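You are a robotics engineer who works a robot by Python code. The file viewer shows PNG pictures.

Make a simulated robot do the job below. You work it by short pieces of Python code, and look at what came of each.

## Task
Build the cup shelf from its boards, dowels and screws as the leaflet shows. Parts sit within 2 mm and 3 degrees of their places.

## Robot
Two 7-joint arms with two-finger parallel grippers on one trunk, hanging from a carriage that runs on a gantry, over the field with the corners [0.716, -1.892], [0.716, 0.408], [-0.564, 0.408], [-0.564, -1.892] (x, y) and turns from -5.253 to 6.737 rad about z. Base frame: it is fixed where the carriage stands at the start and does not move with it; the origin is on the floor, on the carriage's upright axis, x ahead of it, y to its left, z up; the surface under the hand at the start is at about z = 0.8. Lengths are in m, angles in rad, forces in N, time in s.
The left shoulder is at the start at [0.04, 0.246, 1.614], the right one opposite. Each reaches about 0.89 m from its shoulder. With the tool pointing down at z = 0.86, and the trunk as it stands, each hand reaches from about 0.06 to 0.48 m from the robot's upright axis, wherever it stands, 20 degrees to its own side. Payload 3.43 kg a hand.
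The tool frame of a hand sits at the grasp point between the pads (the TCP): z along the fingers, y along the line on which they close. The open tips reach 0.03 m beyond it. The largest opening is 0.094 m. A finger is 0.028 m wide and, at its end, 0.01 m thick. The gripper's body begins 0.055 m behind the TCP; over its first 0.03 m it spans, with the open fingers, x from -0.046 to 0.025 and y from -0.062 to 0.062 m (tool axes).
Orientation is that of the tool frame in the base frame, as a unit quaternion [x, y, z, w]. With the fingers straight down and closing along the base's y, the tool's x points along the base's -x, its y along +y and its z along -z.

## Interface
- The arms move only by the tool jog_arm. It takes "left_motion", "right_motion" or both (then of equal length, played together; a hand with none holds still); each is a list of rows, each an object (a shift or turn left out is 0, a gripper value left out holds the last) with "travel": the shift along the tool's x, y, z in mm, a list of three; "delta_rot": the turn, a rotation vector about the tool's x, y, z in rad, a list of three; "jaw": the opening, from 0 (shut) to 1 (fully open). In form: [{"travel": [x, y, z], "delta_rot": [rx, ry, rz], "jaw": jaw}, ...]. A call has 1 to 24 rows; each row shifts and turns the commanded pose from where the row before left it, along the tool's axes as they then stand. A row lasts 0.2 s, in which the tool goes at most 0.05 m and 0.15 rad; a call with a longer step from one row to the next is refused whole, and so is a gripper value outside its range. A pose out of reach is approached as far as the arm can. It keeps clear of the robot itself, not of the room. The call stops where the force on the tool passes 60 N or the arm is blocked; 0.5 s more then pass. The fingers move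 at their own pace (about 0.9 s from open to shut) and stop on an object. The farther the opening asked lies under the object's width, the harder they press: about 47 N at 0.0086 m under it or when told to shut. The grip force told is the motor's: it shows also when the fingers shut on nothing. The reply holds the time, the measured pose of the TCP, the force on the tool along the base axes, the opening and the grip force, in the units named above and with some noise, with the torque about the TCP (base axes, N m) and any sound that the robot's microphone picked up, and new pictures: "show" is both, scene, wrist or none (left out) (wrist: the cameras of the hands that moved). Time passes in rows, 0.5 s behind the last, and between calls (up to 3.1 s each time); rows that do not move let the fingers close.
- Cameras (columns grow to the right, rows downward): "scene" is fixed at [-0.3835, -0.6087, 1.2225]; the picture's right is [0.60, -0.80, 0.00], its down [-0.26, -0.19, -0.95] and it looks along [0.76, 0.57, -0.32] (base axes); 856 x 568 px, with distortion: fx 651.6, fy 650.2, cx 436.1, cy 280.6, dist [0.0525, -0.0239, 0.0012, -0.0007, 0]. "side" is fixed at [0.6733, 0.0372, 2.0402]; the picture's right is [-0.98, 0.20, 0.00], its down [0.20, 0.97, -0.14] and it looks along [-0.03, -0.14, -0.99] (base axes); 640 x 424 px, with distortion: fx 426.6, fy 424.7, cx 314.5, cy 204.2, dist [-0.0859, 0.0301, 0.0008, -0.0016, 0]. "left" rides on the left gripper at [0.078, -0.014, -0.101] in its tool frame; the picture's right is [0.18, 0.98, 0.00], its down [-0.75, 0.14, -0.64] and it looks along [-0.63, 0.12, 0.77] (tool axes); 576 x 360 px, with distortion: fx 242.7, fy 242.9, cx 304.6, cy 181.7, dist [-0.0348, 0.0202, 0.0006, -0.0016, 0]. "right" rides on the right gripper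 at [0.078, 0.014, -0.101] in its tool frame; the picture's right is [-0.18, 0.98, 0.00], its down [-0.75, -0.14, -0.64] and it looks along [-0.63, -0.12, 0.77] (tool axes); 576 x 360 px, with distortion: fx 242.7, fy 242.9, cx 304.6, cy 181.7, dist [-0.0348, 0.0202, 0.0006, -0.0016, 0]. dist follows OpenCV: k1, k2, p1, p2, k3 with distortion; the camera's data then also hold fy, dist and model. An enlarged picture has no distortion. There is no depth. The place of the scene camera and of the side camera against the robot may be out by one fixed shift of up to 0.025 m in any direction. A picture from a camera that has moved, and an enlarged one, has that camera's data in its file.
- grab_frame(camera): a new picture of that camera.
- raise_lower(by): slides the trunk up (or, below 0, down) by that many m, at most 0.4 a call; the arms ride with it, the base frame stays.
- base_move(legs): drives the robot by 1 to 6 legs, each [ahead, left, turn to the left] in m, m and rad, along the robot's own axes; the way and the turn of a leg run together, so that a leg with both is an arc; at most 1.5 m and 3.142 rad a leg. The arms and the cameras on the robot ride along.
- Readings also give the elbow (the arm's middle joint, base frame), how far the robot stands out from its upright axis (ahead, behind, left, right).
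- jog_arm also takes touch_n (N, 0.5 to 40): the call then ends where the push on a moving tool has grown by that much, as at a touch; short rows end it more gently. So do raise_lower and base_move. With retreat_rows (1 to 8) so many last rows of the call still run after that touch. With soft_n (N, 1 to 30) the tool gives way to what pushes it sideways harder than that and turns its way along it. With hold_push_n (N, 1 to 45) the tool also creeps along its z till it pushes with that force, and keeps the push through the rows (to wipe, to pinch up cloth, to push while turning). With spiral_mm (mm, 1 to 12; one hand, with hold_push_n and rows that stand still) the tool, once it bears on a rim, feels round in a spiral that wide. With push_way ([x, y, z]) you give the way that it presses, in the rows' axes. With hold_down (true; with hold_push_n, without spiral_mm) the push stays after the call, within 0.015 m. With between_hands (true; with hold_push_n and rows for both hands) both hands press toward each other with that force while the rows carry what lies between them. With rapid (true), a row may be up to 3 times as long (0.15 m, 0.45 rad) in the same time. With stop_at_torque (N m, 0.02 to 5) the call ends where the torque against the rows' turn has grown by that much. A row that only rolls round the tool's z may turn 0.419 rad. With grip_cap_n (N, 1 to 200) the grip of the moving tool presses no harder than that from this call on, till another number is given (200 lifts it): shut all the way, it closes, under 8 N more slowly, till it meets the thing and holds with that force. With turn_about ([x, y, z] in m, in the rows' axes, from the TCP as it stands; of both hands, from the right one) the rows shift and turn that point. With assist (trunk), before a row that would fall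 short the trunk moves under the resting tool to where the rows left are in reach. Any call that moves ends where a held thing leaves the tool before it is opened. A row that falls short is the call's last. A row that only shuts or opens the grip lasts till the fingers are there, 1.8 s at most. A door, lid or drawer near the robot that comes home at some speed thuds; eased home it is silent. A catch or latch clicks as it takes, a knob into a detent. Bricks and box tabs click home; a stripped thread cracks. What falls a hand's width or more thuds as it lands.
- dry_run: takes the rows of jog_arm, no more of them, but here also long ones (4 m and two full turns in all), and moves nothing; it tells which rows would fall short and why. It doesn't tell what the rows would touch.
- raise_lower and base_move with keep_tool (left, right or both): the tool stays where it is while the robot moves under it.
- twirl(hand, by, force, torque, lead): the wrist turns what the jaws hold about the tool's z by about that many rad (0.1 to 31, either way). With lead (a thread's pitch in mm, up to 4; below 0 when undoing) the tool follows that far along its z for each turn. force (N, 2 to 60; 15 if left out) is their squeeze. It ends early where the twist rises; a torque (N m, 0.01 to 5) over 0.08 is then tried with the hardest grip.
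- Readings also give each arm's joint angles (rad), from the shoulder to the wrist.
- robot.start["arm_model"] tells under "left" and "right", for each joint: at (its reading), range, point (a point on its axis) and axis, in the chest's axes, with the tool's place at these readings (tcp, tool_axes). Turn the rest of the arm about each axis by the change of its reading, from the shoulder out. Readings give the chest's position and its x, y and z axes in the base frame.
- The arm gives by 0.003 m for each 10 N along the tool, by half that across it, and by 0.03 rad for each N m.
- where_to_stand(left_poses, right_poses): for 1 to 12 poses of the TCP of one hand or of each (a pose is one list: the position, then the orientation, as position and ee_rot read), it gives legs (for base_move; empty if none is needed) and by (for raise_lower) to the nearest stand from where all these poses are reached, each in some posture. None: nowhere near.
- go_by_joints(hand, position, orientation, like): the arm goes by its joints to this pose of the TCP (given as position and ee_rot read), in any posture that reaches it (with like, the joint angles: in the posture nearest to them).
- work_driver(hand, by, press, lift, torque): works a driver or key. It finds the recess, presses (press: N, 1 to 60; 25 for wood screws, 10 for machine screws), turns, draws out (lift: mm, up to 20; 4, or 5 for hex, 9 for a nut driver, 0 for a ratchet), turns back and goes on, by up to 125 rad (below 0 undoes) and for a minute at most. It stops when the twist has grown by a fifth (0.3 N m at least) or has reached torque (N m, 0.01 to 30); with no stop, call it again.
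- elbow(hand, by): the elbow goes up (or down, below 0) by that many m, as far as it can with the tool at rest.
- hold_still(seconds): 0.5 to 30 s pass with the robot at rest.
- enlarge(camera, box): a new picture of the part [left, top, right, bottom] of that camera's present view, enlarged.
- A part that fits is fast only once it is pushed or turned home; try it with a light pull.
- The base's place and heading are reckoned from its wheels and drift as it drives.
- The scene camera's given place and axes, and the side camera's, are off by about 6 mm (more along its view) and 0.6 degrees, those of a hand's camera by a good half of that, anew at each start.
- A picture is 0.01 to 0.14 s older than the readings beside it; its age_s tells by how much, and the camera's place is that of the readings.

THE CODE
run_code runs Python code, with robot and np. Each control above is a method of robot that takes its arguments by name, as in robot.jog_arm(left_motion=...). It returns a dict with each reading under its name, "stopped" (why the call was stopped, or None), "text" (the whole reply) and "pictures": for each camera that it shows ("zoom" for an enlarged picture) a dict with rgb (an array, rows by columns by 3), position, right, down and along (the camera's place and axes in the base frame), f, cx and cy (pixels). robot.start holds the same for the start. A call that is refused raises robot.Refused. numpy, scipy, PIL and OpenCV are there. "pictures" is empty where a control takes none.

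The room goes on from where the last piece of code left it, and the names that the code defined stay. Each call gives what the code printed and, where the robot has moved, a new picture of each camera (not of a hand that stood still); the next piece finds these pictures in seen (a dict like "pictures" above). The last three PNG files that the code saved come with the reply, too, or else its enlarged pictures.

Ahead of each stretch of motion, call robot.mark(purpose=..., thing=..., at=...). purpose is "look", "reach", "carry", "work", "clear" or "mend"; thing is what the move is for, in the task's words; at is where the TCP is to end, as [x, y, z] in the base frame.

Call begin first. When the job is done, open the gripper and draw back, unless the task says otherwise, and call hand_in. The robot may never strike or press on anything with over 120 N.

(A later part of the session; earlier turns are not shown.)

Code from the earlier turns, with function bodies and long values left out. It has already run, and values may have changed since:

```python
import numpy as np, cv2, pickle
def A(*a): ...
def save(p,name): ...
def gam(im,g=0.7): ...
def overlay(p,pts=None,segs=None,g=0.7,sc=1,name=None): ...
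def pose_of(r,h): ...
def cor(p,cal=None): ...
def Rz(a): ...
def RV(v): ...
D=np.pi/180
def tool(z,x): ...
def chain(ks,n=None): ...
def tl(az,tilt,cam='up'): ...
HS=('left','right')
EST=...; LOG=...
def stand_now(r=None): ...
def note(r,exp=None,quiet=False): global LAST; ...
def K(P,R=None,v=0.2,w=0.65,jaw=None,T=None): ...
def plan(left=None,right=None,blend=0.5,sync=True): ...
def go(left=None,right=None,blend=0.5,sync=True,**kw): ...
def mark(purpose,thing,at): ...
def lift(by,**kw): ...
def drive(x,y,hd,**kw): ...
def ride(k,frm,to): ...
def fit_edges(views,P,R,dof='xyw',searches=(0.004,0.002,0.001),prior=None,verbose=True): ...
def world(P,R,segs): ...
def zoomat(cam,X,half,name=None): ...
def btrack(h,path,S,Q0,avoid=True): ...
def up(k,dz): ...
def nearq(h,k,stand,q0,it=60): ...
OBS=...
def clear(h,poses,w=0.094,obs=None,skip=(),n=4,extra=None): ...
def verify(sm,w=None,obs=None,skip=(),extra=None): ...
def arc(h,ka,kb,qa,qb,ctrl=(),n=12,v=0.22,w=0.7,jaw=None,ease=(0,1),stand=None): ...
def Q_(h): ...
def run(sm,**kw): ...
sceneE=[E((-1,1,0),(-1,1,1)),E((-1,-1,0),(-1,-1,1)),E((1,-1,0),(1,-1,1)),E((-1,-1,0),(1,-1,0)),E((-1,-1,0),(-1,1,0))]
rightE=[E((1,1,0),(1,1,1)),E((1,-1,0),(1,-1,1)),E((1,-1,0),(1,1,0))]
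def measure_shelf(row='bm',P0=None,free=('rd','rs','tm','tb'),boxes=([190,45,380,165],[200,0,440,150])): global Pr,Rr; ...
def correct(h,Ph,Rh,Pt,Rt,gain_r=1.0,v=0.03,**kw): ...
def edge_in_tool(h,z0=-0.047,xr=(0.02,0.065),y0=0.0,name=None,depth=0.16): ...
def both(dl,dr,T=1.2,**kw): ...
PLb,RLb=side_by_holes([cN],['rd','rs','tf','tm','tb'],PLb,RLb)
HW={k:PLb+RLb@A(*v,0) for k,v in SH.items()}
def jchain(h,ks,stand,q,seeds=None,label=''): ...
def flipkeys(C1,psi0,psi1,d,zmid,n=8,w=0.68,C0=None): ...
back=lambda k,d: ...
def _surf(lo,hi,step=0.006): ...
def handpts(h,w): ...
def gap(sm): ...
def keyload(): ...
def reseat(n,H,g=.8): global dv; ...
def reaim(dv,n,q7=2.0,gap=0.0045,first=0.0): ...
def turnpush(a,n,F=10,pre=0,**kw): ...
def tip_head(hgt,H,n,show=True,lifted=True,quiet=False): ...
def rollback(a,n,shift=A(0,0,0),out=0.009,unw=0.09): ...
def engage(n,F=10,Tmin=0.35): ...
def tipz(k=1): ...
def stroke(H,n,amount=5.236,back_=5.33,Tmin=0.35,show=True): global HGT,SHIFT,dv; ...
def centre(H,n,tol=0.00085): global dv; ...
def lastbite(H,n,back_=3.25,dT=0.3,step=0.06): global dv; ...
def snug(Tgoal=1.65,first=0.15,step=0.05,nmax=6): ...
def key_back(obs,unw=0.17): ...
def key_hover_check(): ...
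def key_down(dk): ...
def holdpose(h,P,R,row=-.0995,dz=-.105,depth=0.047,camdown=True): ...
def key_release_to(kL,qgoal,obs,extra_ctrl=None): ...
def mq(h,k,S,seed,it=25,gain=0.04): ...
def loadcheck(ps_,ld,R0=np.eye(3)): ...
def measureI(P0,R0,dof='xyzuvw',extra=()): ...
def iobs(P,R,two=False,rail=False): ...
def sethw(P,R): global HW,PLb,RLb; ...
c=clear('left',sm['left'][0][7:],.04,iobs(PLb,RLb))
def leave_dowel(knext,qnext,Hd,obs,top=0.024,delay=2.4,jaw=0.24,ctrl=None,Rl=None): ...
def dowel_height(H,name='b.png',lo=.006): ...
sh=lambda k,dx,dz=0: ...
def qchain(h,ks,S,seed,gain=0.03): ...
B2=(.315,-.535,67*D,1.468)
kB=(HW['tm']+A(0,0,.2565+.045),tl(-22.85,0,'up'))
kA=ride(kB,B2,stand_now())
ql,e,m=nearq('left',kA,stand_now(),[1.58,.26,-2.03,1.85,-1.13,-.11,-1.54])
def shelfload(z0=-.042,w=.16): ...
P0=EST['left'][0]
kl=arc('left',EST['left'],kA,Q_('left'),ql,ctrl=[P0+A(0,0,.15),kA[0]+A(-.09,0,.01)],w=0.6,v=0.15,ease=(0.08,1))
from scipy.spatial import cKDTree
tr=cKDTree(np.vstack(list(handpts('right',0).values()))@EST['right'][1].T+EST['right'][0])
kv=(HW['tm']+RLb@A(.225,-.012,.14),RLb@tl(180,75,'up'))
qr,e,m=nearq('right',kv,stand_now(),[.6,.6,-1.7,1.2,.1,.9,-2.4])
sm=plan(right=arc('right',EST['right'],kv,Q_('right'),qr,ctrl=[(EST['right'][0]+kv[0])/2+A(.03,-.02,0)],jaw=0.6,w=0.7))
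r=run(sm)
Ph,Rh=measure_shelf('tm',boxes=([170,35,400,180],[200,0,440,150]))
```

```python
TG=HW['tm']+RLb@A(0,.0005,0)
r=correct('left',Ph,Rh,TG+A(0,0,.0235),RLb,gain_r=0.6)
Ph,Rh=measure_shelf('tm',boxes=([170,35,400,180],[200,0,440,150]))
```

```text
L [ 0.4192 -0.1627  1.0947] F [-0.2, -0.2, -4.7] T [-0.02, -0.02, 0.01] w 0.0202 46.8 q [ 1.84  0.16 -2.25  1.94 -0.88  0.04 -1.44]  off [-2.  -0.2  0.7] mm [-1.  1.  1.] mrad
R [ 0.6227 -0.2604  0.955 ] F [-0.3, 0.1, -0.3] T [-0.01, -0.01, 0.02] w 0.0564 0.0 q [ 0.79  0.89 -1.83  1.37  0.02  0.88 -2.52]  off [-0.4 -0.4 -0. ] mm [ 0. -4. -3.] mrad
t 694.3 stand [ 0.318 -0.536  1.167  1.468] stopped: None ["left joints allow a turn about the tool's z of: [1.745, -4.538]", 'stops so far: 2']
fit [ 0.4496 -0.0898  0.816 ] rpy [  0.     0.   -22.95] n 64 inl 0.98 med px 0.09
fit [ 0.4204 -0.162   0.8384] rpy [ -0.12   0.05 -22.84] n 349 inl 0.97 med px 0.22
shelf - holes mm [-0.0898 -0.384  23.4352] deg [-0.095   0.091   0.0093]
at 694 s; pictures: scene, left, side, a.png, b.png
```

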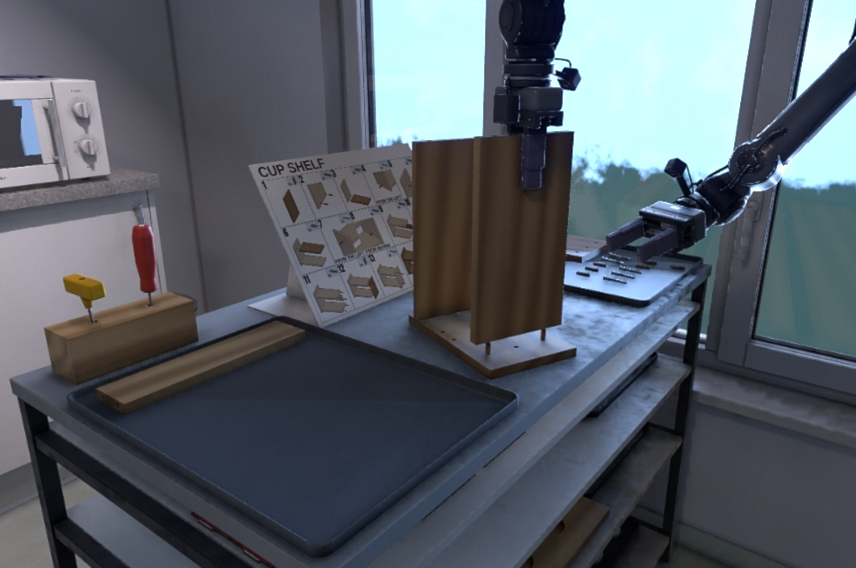

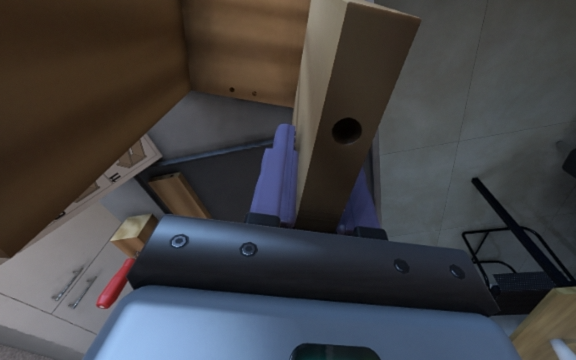

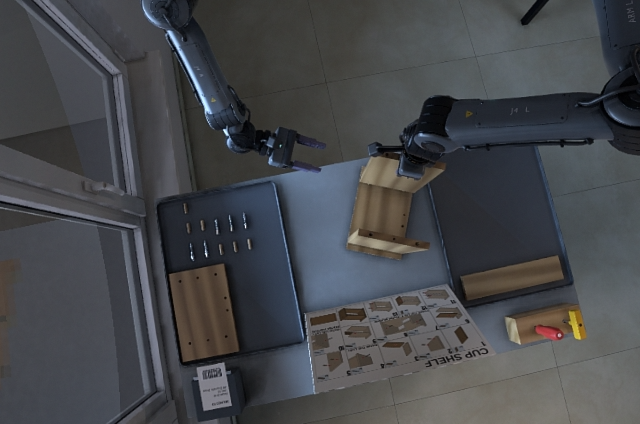

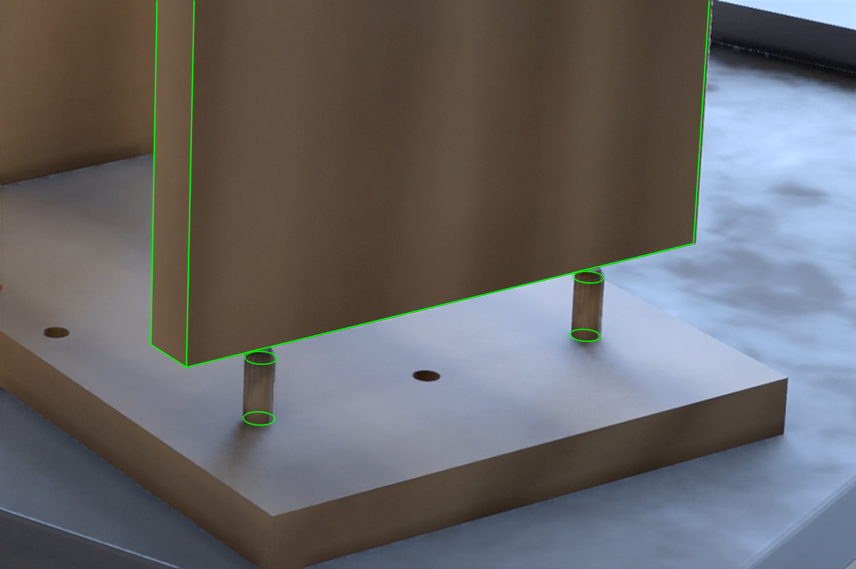

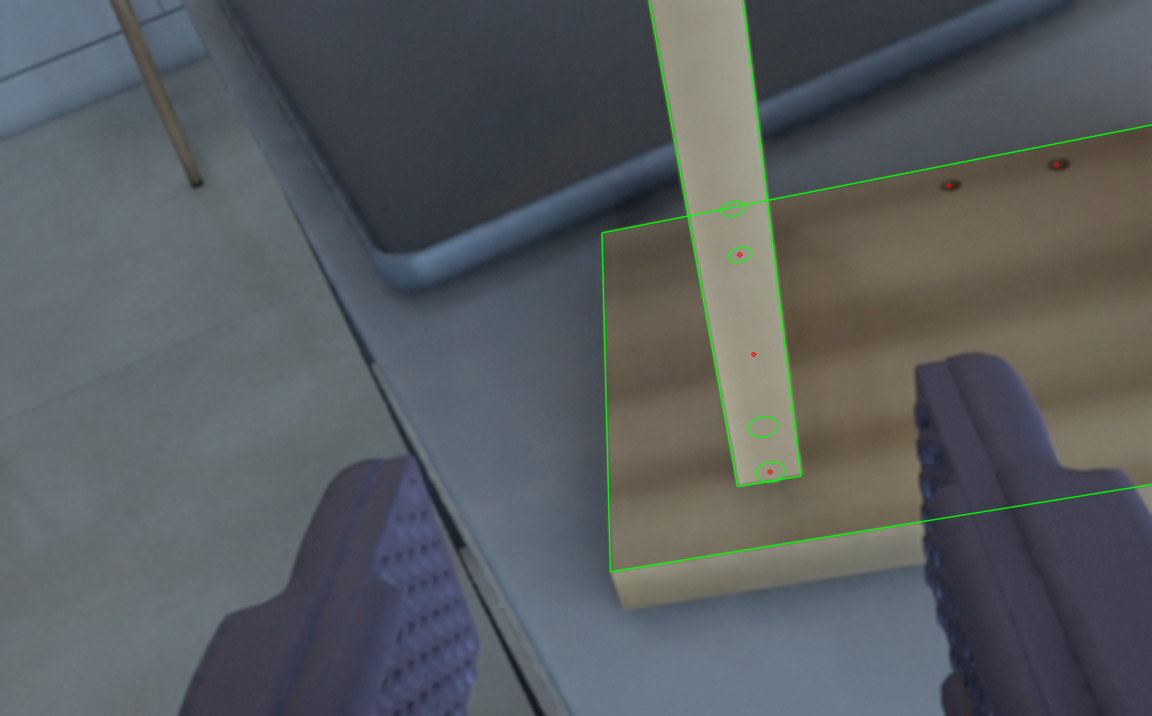

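```python
P,R=EST['left']; d=(TG-Ph)*A(1,1,0)
r=go(left=[K(P+d-A(0,0,.002),R,v=0.005),K(P+d-A(0,0,.019),R,v=0.006)],blend=0,touch_n=18,check=False)
Ph,Rh=measure_shelf('tm',boxes=([170,35,400,180],[200,0,440,150]))
```

```text
L [ 0.4222 -0.1612  1.0837] F [-0.2, -0.6, -5.6] T [-0.04, -0.08, -0.08] w 0.0202 47.2 q [ 1.82  0.15 -2.26  1.92 -0.88  0.03 -1.45]  off [2.7 0.7 8. ] mm [-1.  4. -0.] mrad
R [ 0.6226 -0.2605  0.9551] F [-0.3, 0.1, -0.3] T [0.03, 0.01, 0.04] w 0.0564 0.0 q [ 0.79  0.89 -1.83  1.37  0.02  0.88 -2.52]  off [-0.2 -0.1  0.2] mm [ 0. -2. -2.] mrad
t 697.9 stand [ 0.318 -0.536  1.167  1.468] stopped: stopped in row 15 (left hand): the force on the tool changed by as much as was asked; the commanded pose now lies on the row's line, as far along as the tool got ["left joints allow a turn about the tool's z of: [1.745, -4.538]", 'stops so far: 2', "stopped in row 15 (left hand): the force on the tool changed by as much as was asked; the commanded pose now lies on the row's line, as far along as the tool got"]
fit [ 0.4498 -0.0897  0.8162] rpy [  0.     0.   -23.02] n 63 inl 1.0 med px 0.07
fit [ 0.4207 -0.161   0.8281] rpy [ -0.31   0.2  -22.73] n 356 inl 0.96 med px 0.2
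shelf - holes mm [ 0.211   0.5928 13.1498] deg [-0.2137  0.3031  0.1217]
at 698 s; pictures: scene, left, side, a.png, b.png
```

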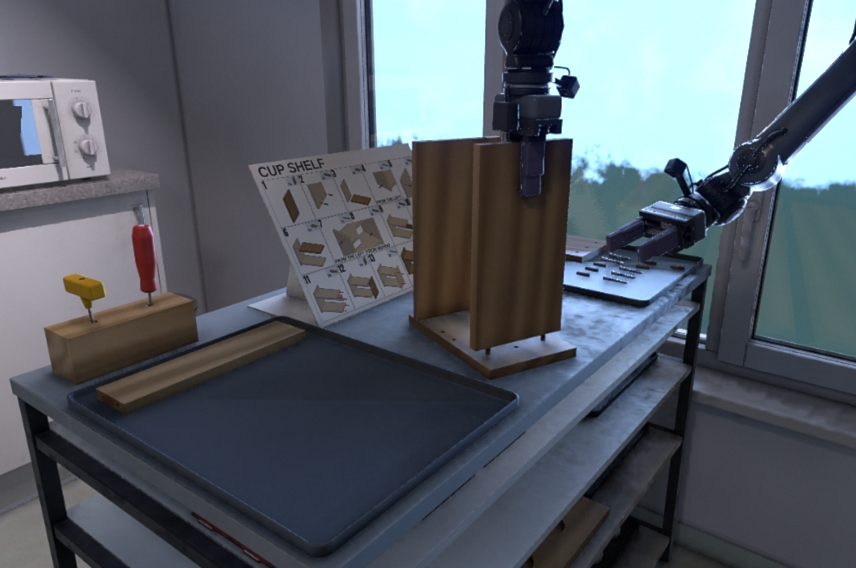

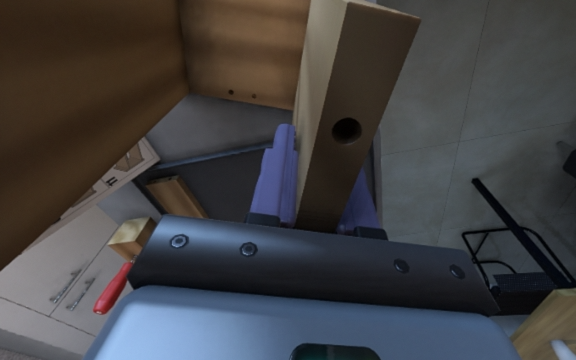

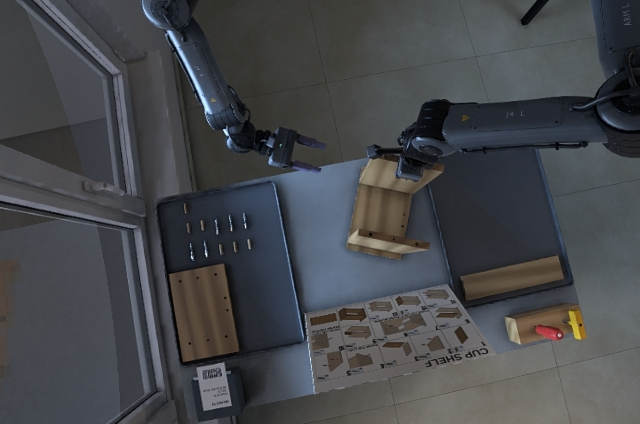

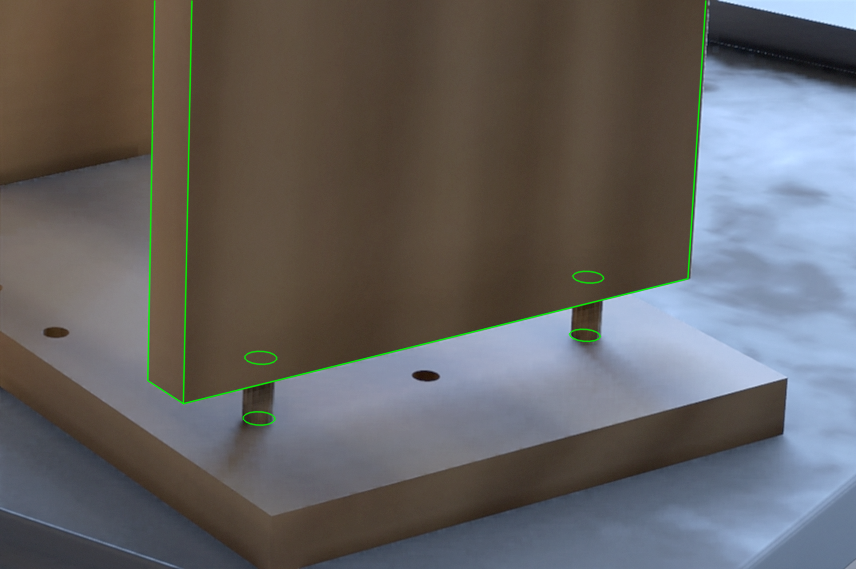

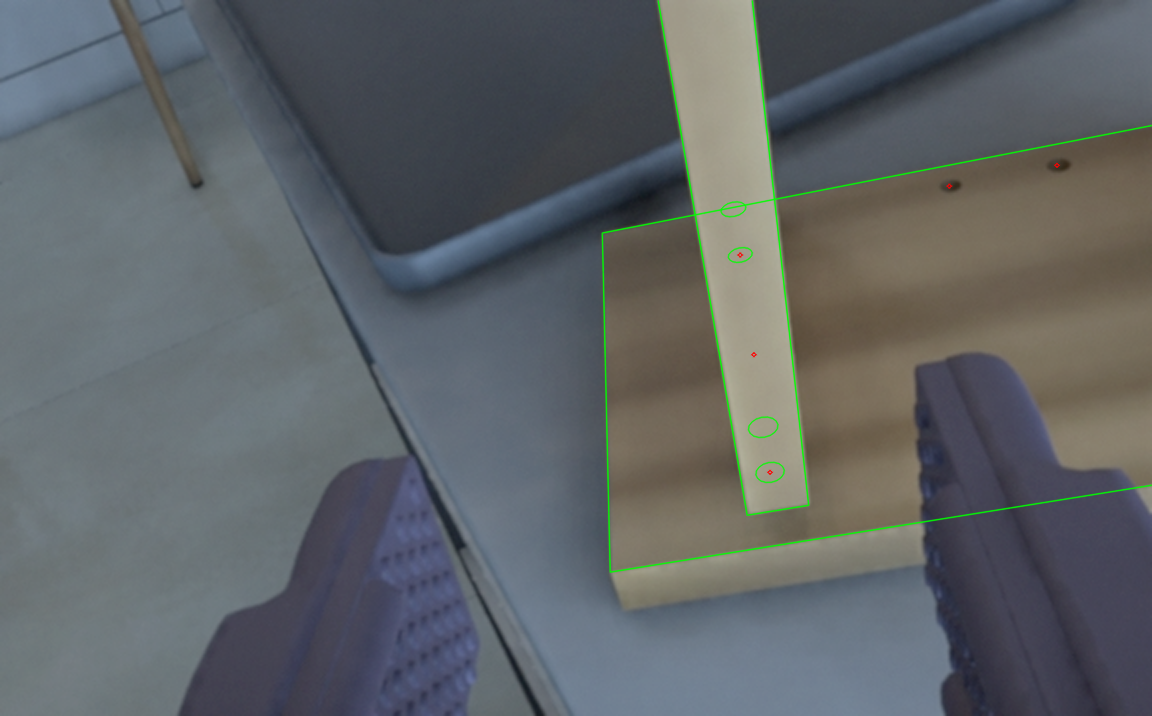

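```python
kg=(Ph+Rh@A(.08-.046,0,.102),tool(-Rh[:,0],Rh[:,2]))
mark('reach','upper shelf (front edge)',kg[0])
sm=plan(right=[K(back(kg,.095),v=0.15,jaw=0.42),K(back(kg,.02),v=0.12),K(kg,v=0.05)]); 
verify(sm,w={'right':.04},obs=iobs(PLb,RLb,two=True)); print(gap(sm))
r=run(sm)
Pe,im=edge_in_tool('right',z0=-.046,name='a.png')
```

```text
right 11 rows; margin 0.49 at 0 q end [ 0.6   0.4  -1.66  0.99  0.14  0.98 -2.46] elbow z min 1.2
     [(0.0091, 'body', 'shelfT', 10), (0.0106, 'fingers', 'shelfT', 7), (0.0106, 'tips', 'shelfT', 5), (0.0423, 'cam', 'shelfT', 10)]
(0.11, 9)
L [ 0.4199 -0.1613  1.0837] F [0.2, 0.1, -6.4] T [-0.02, 0.13, -0.09] w 0.0202 46.8 q [ 1.82  0.15 -2.26  1.92 -0.88  0.03 -1.45]  off [-2.3 -0.1  0. ] mm [ 0.  2. -4.] mrad
R [ 0.4522 -0.1734  0.9293] F [0.3, 0.2, -0.7] T [0.0, -0.02, -0.02] w 0.039 0.1 q [ 0.6   0.39 -1.67  0.98  0.15  0.99 -2.45]  off [-0.7  0.7 -1.5] mm [2. 2. 7.] mrad
t 700.4 stand [ 0.318 -0.536  1.167  1.468] stopped: None ["right joints allow a turn about the tool's z of: [6.283, -1.571]", 'stops so far: 2']
right edge in tool mm [  0.      -3.7612 -42.1911]
at 700 s; pictures: scene, right, side, a.png
```

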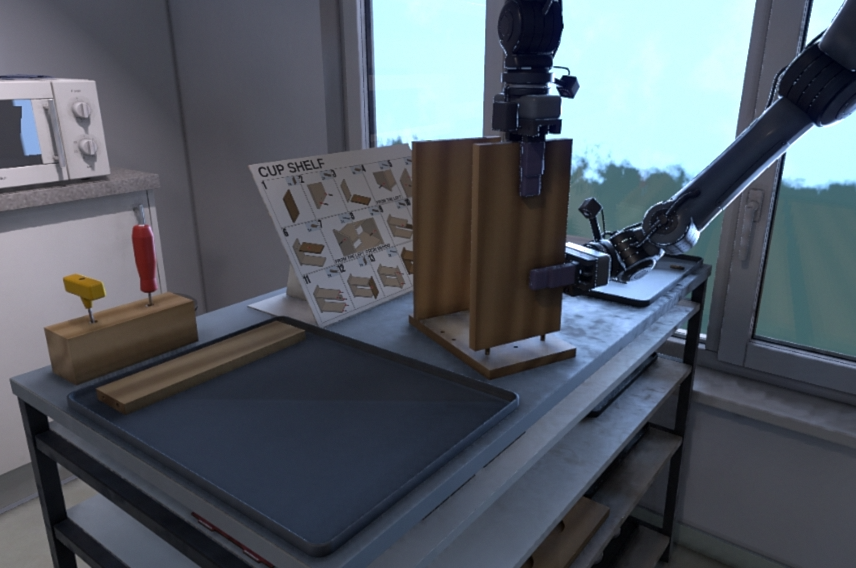

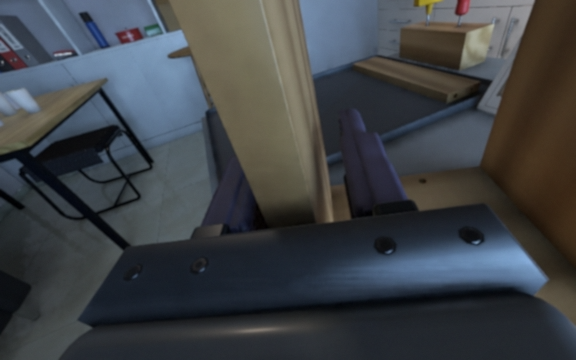

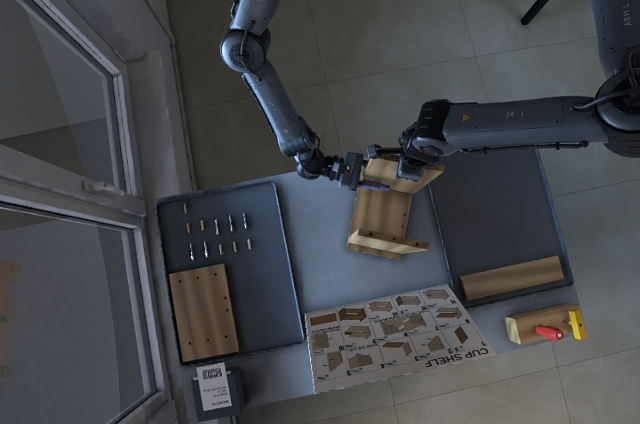

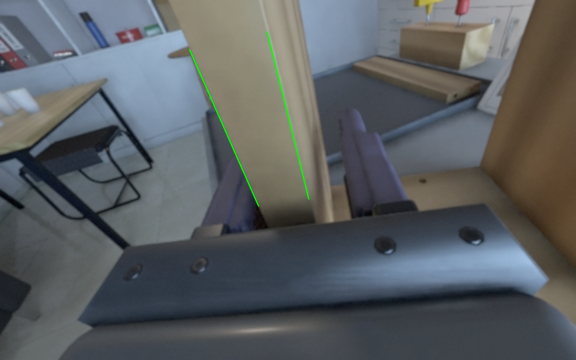

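```python
r=note(robot.jog_arm(right_motion=[{'travel':[0,-2.8,0.5],'jaw':0.0},{},{},{},{}]))
mark('work','upper shelf',EST['left'][0]-A(0,0,.014))
CMD={h:EST[h][0].copy() for h in HS}; RC={h:EST[h][1].copy() for h in HS}
def press2(dl,dr,T=1.0):
    CMD['left']+=dl; CMD['right']+=dr; r=both(dl,dr,T=T); return r
r=press2(A(0,0,-.025)+RLb@A(-.003,0,0),A(0,0,-.0185),T=2.4)
def gapof(row='tm',z0=0.002):
    c2=zoomat('scene',HW[row]+A(0,0,.015),0.085)
    Ph,Rh=fit_edges([(c2,sceneE)],HW[row]+A(0,0,z0),RLb,dof='zuv',searches=(0.003,0.0015,0.001),verbose=False)
    b=(Ph+Rh@A(-.08,0,0))[2]-.815; f=(Ph+Rh@A(.08,0,0))[2]-.815
    print('gap back, front mm',round(b*1e3,2),round(f*1e3,2)); save(gam(c2['rgb']),'a.png'); return c2
c2=gapof()
```

```text
L [ 0.4199 -0.1613  1.0837] F [-1.6, -0.4, -5.9] T [-0.09, -0.09, 0.07] w 0.0202 46.8 q [ 1.82  0.15 -2.26  1.92 -0.88  0.03 -1.45] 
R [ 0.4514 -0.1745  0.93  ] F [0.7, 2.9, 0.4] T [0.08, 0.18, -0.06] w 0.0201 47.2 q [ 0.6   0.4  -1.67  0.99  0.16  0.98 -2.45] 
t 701.4 stand [ 0.318 -0.535  1.167  1.468] stopped: None ["right joints allow a turn about the tool's z of: [6.283, -1.571]", 'stops so far: 2']
L [ 0.4205 -0.1592  1.074 ] F [-2.6, -6.7, 33.4] T [-0.34, 0.28, -0.06] w 0.0202 46.8 q [ 1.74  0.19 -2.19  1.89 -0.96 -0.01 -1.5 ]  off [ 3.4  0.9 15.3] mm [-4. -1.  0.] mrad
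R [ 0.4535 -0.1737  0.9192] F [3.4, -5.2, 24.9] T [-0.28, -0.01, -0.02] w 0.0201 46.8 q [ 0.59  0.37 -1.66  0.94  0.16  1.   -2.45]  off [2.1 0.8 7.7] mm [-3.  1. -3.] mrad
t 704.1 stand [ 0.319 -0.535  1.167  1.465] stopped: None ["left joints allow a turn about the tool's z of: [1.571, -4.712]", "right joints allow a turn about the tool's z of: [6.283, -1.396]", 'stops so far: 2']
gap back, front mm 2.71 2.95
at 704 s; pictures: scene, right, left, side, a.png
```

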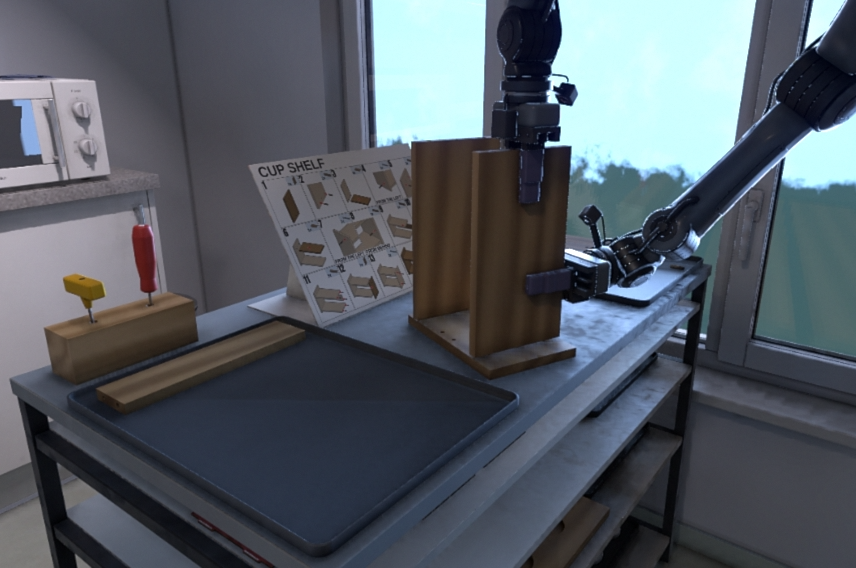

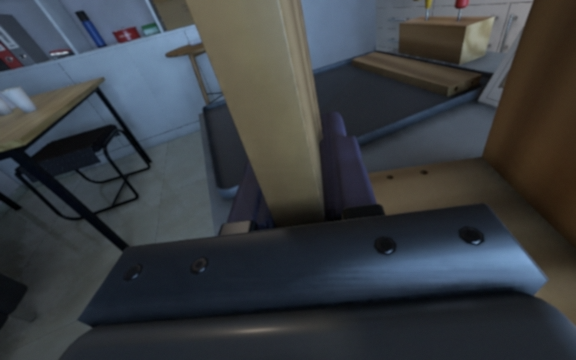

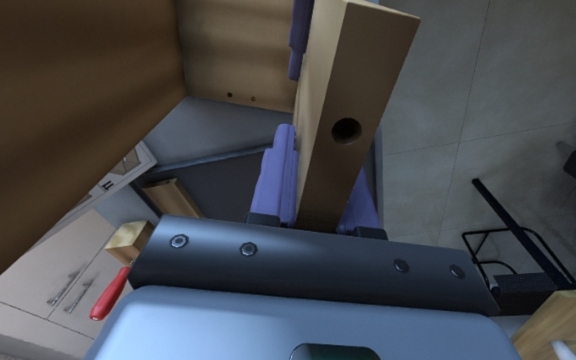

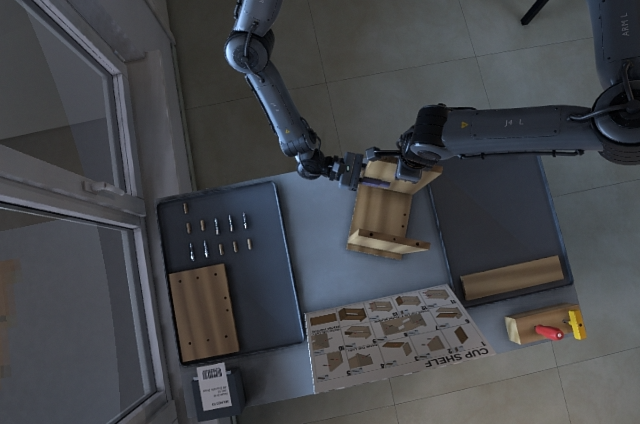

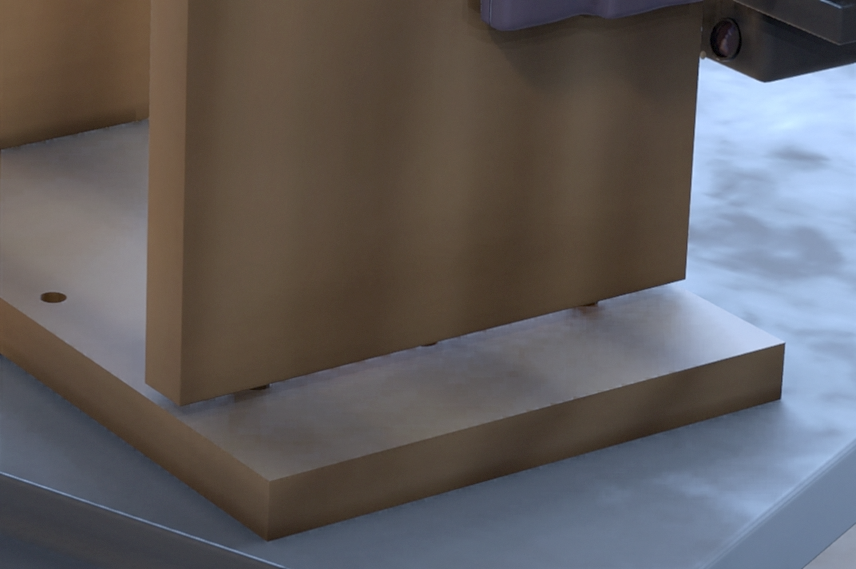

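```python
r=press2(A(0,-.002,-.0075)+RLb@A(-.002,0,0),A(0,-.0015,-.008),T=1.2)
c2=gapof(z0=0.001)
```

```text
L [ 0.4211 -0.1605  1.069 ] F [-2.9, -5.4, 45.3] T [-0.39, 0.35, 0.05] w 0.0205 47.0 q [ 1.73  0.2  -2.2   1.89 -0.95 -0.02 -1.5 ]  off [ 2.4 -0.1  2.5] mm [-3. -5.  0.] mrad
R [ 0.4523 -0.1748  0.9154] F [4.7, -12.6, 43.6] T [-0.55, -0.56, -0.24] w 0.0201 47.3 q [ 0.58  0.36 -1.66  0.92  0.16  1.01 -2.45]  off [-1.2  0.4  4.2] mm [-1.  2. -2.] mrad
t 705.6 stand [ 0.318 -0.535  1.167  1.467] stopped: None ["left joints allow a turn about the tool's z of: [1.571, -4.712]", "right joints allow a turn about the tool's z of: [6.283, -1.396]", 'stops so far: 2']
gap back, front mm -1.05 0.47
at 706 s; pictures: scene, right, left, side, a.png
```

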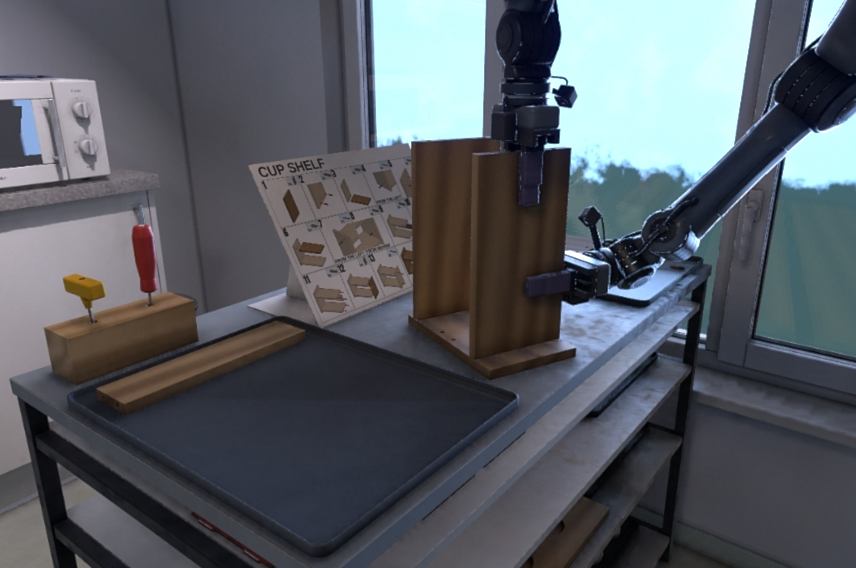

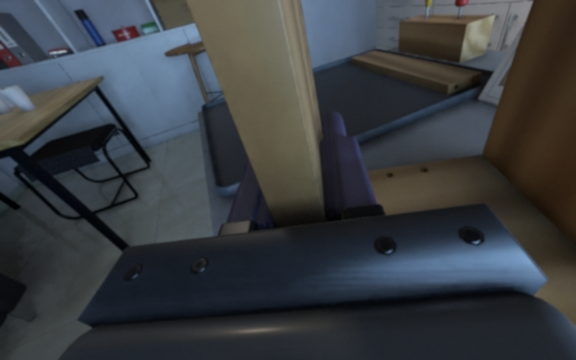

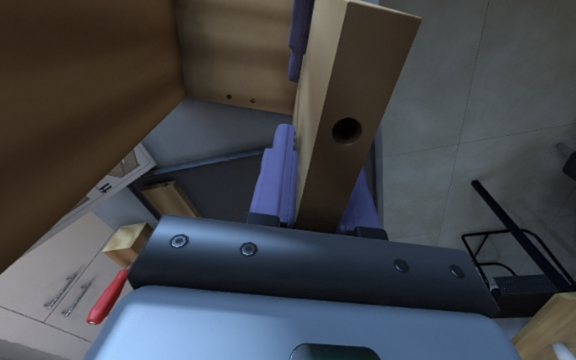

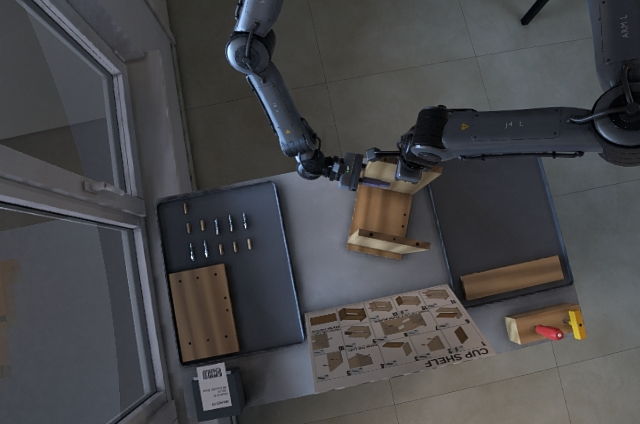

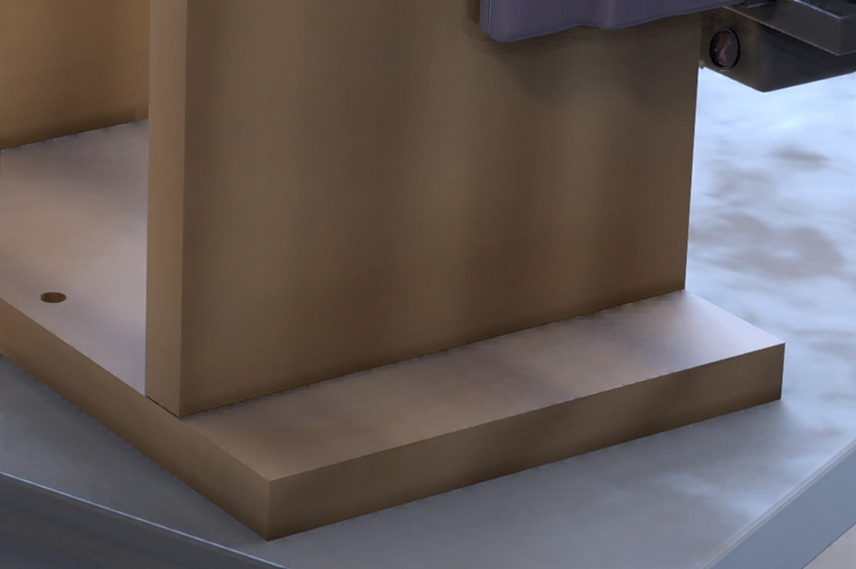

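```python
dl=EST['left'][0]-CMD['left']; dr=EST['right'][0]-CMD['right']; print(dl,dr)
r=press2(dl*A(.6,.6,.9),dr*A(.6,.6,.95),T=0.6)
c2=zoomat('scene',HW['tb']+A(0,0,.005),0.04); save(gam(c2['rgb']),'a.png')
shelfI2=[(A(-.08,-.0865,.2985),A(.08,-.0865,.2985)),(A(.08,-.0865,.15),A(.08,-.0865,.2985)),(A(-.08,-.0705,.02),A(-.08,-.0705,.2985)),(A(-.08,-.0865,.02),A(-.08,-.0865,.2985))]
cz=zoomat('scene',PLb+A(0,0,.13),0.3); sz=zoomat('side',PLb,0.2)
shelfI=[(A(-.08,.0915,.2985),A(.0,.0915,.2985)),(A(-.08,.1075,.02),A(-.08,.1075,.2985))]
sideI=[(A(-.08,-.125,0),A(.08,-.125,0)),(A(-.08,-.125,-.016),A(.08,-.125,-.016)),(A(-.08,-.125,-.016),A(-.08,.125,-.016)),(A(.08,-.125,0),A(.08,-.09,0))]
Pi,Ri=fit_edges([(sz,[(A(.08,-.06,0),A(.08,.07,0)),(A(-.08,-.02,0),A(-.08,.07,0))]),(cz,sideI+shelfI+shelfI2)],PLb,RLb,dof='xyw',searches=(0.003,0.002,0.001)); sethw(Pi,Ri)
overlay(cor(cz),segs=world(Pi,Ri,sideI+shelfI+shelfI2),name='b.png')
```

```text
[0.0058 0.0009 0.0178] [0.0009 0.0012 0.0119]
L [ 0.42   -0.1614  1.0697] F [-0.7, -2.7, 1.1] T [-0.32, -0.56, -0.06] w 0.0201 46.7 q [ 1.74  0.2  -2.19  1.9  -0.95 -0.03 -1.5 ]  off [ -4.6  -1.4 -15.3] mm [6. 1. 0.] mrad
R [ 0.4511 -0.1751  0.9151] F [1.9, 4.2, -0.2] T [0.1, 0.21, 0.21] w 0.0202 46.9 q [ 0.59  0.37 -1.67  0.93  0.16  1.   -2.45]  off [ -1.7  -1.  -11.6] mm [ 6. -6.  2.] mrad
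t 706.5 stand [ 0.317 -0.536  1.167  1.465] stopped: None ["left joints allow a turn about the tool's z of: [1.571, -4.712]", "right joints allow a turn about the tool's z of: [6.283, -1.396]", 'stops so far: 2']
fit [ 0.4503 -0.0889  0.815 ] rpy [  0.     0.   -23.06] n 325 inl 0.93 med px 0.32
at 706 s; pictures: scene, right, side, a.png, b.png
```

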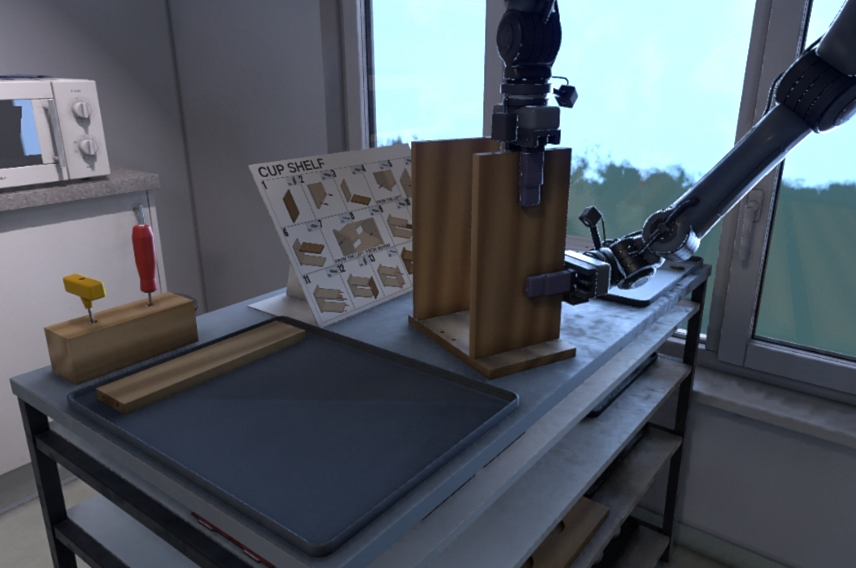

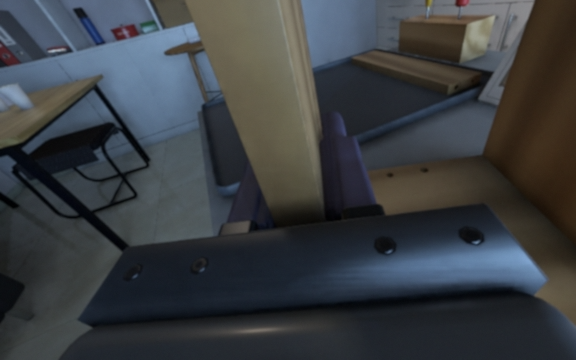

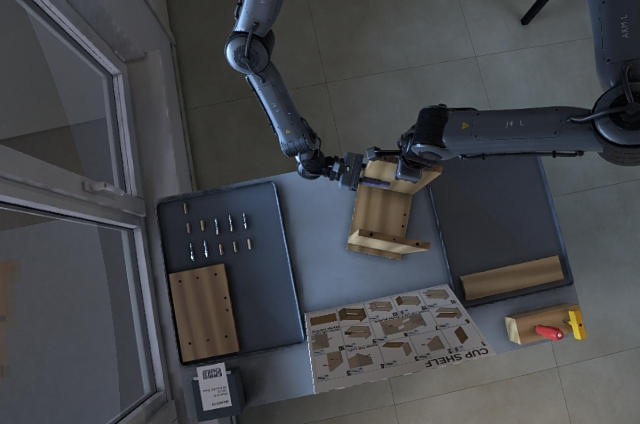

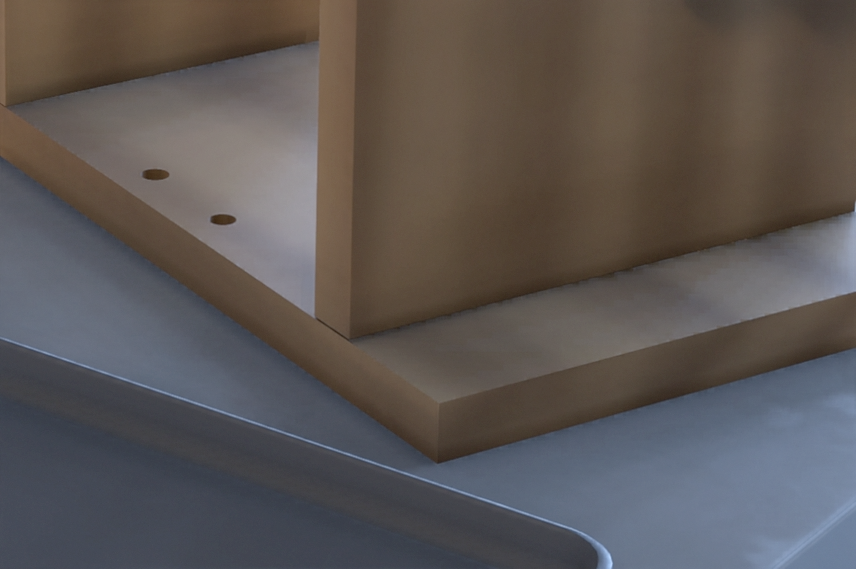

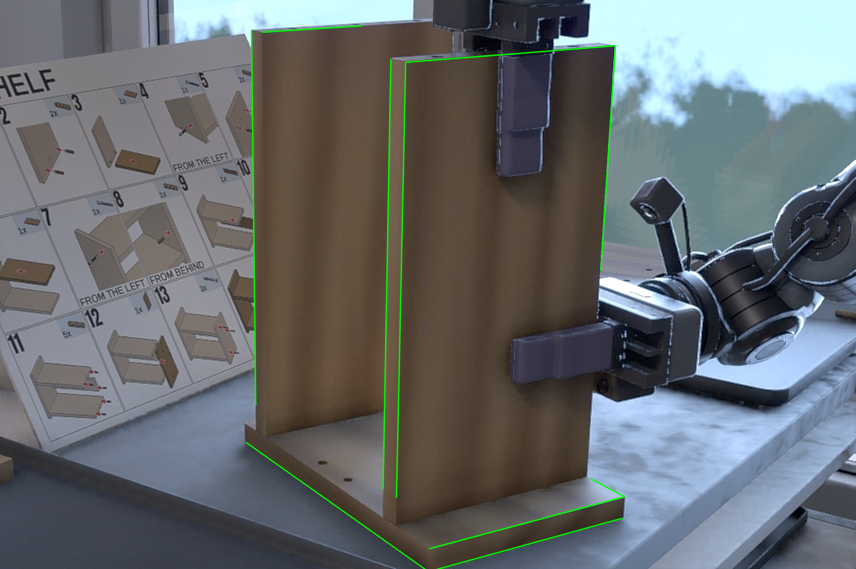

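```python
SS=(.35,-.30,66*D,stand_now()[3]); SS2=(.35,-.30,66*D,1.53)
def keeptrack(h,k,s0,s1,q,n=10):
    ms=[]
    for u in np.arange(1,n+1)/n:
        s=np.array(s0)+(np.array(s1)-np.array(s0))*u; M,Q,E=btrack(h,[k],[s],q); q=Q[-1,0]; ms.append(M.min())
    print(h,'kept: margin',np.round(min(ms),2),'q',np.round(q,2),'elbow',np.round(E[-1,0],2)); return q
qR=keeptrack('right',EST['right'],stand_now(),SS,Q_('right'))
def holdI(h,P,R,row,dz=.10,depth=.046):
    s=-1 if h=='left' else 1
    return (P+R@A(s*(.08-depth),row,dz),tool(-s*R[:,0],R[:,2]))
kL=holdI('left',PLb,RLb,.0995)
qL,e,m=nearq('left',kL,SS,[.56,.49,-1.71,.87,.37,1.15,-2.3]); print(qL,m)
Cm=(kL[0]+EST['right'][0])/2; print(Cm)
psi=-23*D; WT=A(.457,.04,0); C1=WT+Rz(psi)@A(0,-.089,0); C1[2]=.7995+.1985+.025
def flipsim(C0,kk,C1,d,zmid,stand,qq,psi0=psi,psi1=psi):
    ks=flipkeys(C1,psi0,psi1,d,zmid,C0=C0); out={}
    for h in HS:
        path=[kk[h]]+[(k['P']+k['R']@(kk[h][0]-C0),k['R']@kk[h][1]) for k in ks]; out[h]=jchain(h,path,stand,qq[h],label=h+' flip')
    return out,[(k['P'],k['R']) for k in ks]
dz=SS2[3]-SS[3]
qq,pp=flipsim(Cm+A(0,0,dz),{'left':up(kL,dz),'right':up(EST['right'],dz)},C1,-1,1.07,SS2,{'left':qL,'right':qR})
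ldU=np.vstack([_surf(A(-.08,.081,-.1),A(.08,.097,.1985),.04),_surf(A(-.08,-.097,-.1),A(.08,-.081,.1985),.04),_surf(A(-.08,-.1355,-.116),A(.08,.1145,-.1),.04)])
loadcheck(chain(pp),ldU,Rz(psi)); X=np.array([ldU@(R@Rz(psi)).T+P for P,R in chain(pp)]).reshape(-1,3); print(X[:,2].max())
```

```text
right kept: margin 0.27 q [ 0.38  0.71 -1.88  1.45  0.32  0.83 -2.73] elbow [ 0.81 -0.36  1.2 ]
[ 0.5461  0.539  -1.7476  1.1336  0.2913  0.9557 -2.4458] 0.5561714969872154
[ 0.4546 -0.0795  0.915 ]
left flip margin 0.56 (joint 7, at 0/17) q [-0.1   0.79 -0.97  1.61 -0.55  0.76 -0.05] elbow [-0.07 -0.08  1.27]
right flip margin 0.27 (joint 7, at 0/17) q [ 0.44  0.53 -1.28  1.24 -0.39  0.84  0.29] elbow [ 0.78 -0.3   1.25]
{'table': 0.018, 'tray1': 0.016, 'leaflet': 0.056}
1.240436772590625
at 706 s; pictures: none, as the robot has not moved
```

```python
kpre=ride(back(kL,.17),SS,stand_now()); print(kpre[0])
qp,e,m=nearq('left',kpre,stand_now(),qL)
k0=EST['left']; k1=(k0[0]+RLb@A(-.035,0,.03),RV(RLb@A(0,-.25,0))@k0[1])
kl=[K(None,None,T=0.5,jaw=0.45),K(k1,v=0.12)]+arc('left',k1,kpre,Q_('left'),qp,ctrl=[k1[0]+RLb@A(-.10,0,.02),kpre[0]+RLb@A(-.02,0,.08)],w=0.7)
sm=plan(left=kl); obI=iobs(PLb,RLb,two=True); verify(sm,w={'left':.042},obs=obI); c=clear('left',sm['left'][0][5:],.042,obI); print(c); assert c[0][0]>0.008
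s0=np.array(stand_now()); c=clear('left',[ride(kpre,s0,s0+(np.array(SS)-s0)*u) for u in np.linspace(0,1,9)],.042,obI); print(c); assert c[0][0]>0.012
mark('reach','bottom shelf (back edge)',kL[0]); r=run(sm)
eR=EST['right']; r=drive(.35,-.30,66,keep_tool='right'); print('right moved',(EST['right'][0]-eR[0])*1e3)
def measureI(P0,R0,dof='xyw',show=True,extra=()):
    cz=zoomat('scene',P0+A(0,0,.13),0.31); sz=zoomat('side',P0+A(0,0,.15),0.2)
    tops=[(A(-.08,y,.2985),A(.08,y,.2985)) for y in (.1075,.0915,-.0865,-.0705)]
    P,R=fit_edges([(sz,[(A(.08,-.06,0),A(.08,.07,0))]+tops),(cz,sideI+shelfI+shelfI2+list(extra))],P0,R0,dof=dof,searches=(0.005,0.0025,0.001))
    if show: overlay(cor(cz),segs=world(P,R,sideI+shelfI+shelfI2+list(extra)),name='b.png')
    return P,R
Pi,Ri=measureI(PLb,RLb)
```

```text
[ 0.2624 -0.1542  0.915 ]
left 20 rows; margin 0.32 at 10 q end [ 0.5   0.75 -1.71  1.02  0.42  1.28 -2.33] elbow z min 1.23
     [(-0.0064, 'tips', 'shelfT', 9), (0.0059, 'fingers', 'shelfT', 9), (0.0108, 'body', 'shelfT', 0), (0.034, 'wrist', 'tray1', 19)]
[(-0.0064, 'tips', 'shelfT', 4), (0.0059, 'fingers', 'shelfT', 4), (0.0273, 'body', 'shelfT', 0), (0.034, 'wrist', 'tray1', 14)]
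Traceback (most recent call last):
  File "code196", line 5, in <module>
    sm=plan(left=kl); obI=iobs(PLb,RLb,two=True); verify(sm,w={'left':.042},obs=obI); c=clear('left',sm['left'][0][5:],.042,obI); print(c); assert c[0][0]>0.008
                                                                                                                                                   ^^^^^^^^^^^^^
AssertionError
at 706 s; pictures: none, as the robot has not moved
```

```python
k1=(k0[0]+RLb@A(-.07,0,.04),RV(RLb@A(0,-.45,0))@k0[1]); k2=(k0[0]+RLb@A(-.125,0,.01),RV(RLb@A(0,-.85,0))@k0[1])
q2=btrack('left',chain([k0,k1,k2]),[stand_now()],Q_('left'))[1][-1,0]
kl=[K(None,None,T=0.5,jaw=0.45),K(k1,v=0.14),K(k2,v=0.16)]+arc('left',k2,kpre,q2,qp,ctrl=[k2[0]+RLb@A(-.04,0,-.05)],w=0.7)
sm=plan(left=kl); verify(sm,w={'left':.042},obs=obI); c=clear('left',sm['left'][0][5:],.042,obI); print(c); assert c[0][0]>0.008
s0=np.array(stand_now()); c=clear('left',[ride(kpre,s0,s0+(np.array(SS)-s0)*u) for u in np.linspace(0,1,9)],.042,obI); print(c); assert c[0][0]>0.012
mark('reach','bottom shelf (back edge)',kL[0]); r=run(sm)
eR=EST['right']; r=drive(.35,-.30,66,keep_tool='right'); print('right moved',(EST['right'][0]-eR[0])*1e3)
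def measureI(P0,R0,dof='xyw',show=True,extra=()):
    cz=zoomat('scene',P0+A(0,0,.13),0.31); sz=zoomat('side',P0+A(0,0,.15),0.2)
    tops=[(A(-.08,y,.2985),A(.08,y,.2985)) for y in (.1075,.0915,-.0865,-.0705)]
    P,R=fit_edges([(sz,[(A(.08,-.06,0),A(.08,.07,0))]+tops),(cz,sideI+shelfI+shelfI2+list(extra))],P0,R0,dof=dof,searches=(0.005,0.0025,0.001))
    if show: overlay(cor(cz),segs=world(P,R,sideI+shelfI+shelfI2+list(extra)),name='b.png')
    return P,R
Pi,Ri=measureI(PLb,RLb)
```

```text
left 18 rows; margin 0.25 at 10 q end [ 0.51  0.73 -1.78  0.98  0.61  1.27 -2.18] elbow z min 1.22
     [(0.0108, 'body', 'shelfT', 0), (0.0128, 'fingers', 'shelfT', 2), (0.0128, 'tips', 'shelfT', 6), (0.034, 'wrist', 'tray1', 17)]
[(0.0128, 'fingers', 'shelfT', 0), (0.0128, 'tips', 'shelfT', 1), (0.0245, 'body', 'shelfT', 0), (0.034, 'wrist', 'tray1', 12)]
[(0.034, 'wrist', 'rail', 8), (0.034, 'wrist', 'tray1', 5), (0.041, 'tips', 'shelfT', 0), (0.049, 'body', 'rail', 8)]
L [ 0.2628 -0.1519  0.9121] F [0.7, 0.1, -0.1] T [-0.02, -0.01, 0.0] w 0.0423 0.2 q [ 0.5   0.74 -1.73  0.99  0.47  1.28 -2.29]  off [ 0.4  2.3 -2.9] mm [ 2.  1. -5.] mrad
R [ 0.4525 -0.177   0.9154] F [-0.5, 2.1, 1.0] T [0.47, 0.57, 0.12] w 0.0203 46.6 q [ 0.58  0.36 -1.65  0.91  0.16  1.03 -2.46]  off [ 1.4 -1.9  0.3] mm [ 4. 15. -4.] mrad
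t 711.9 stand [ 0.318 -0.536  1.167  1.465] stopped: None ["left joints allow a turn about the tool's z of: [1.571, -6.283]", 'stops so far: 2']
leg [ 0.229  0.064 -0.015]
L [0.2981 0.083  0.9128] F [0.4, 0.8, 0.4] T [-0.05, 0.01, 0.01] w 0.0423 0.1 q [ 0.5   0.74 -1.73  0.99  0.47  1.28 -2.29] 
R [ 0.451  -0.1761  0.9145] F [5.5, -1.1, 4.7] T [0.25, 0.42, -0.42] w 0.0201 47.0 q [ 0.36  0.7  -1.87  1.44  0.33  0.86 -2.72] 
t 717.4 stand [ 0.347 -0.3    1.154  1.464] stopped: None ['stops so far: 2']
right moved [-1.5  0.9 -0.9]
fit [ 0.4489 -0.0913  0.815 ] rpy [  0.     0.   -23.38] n 424 inl 0.86 med px 0.4
at 718 s; pictures: scene, right, left, side, b.png
```

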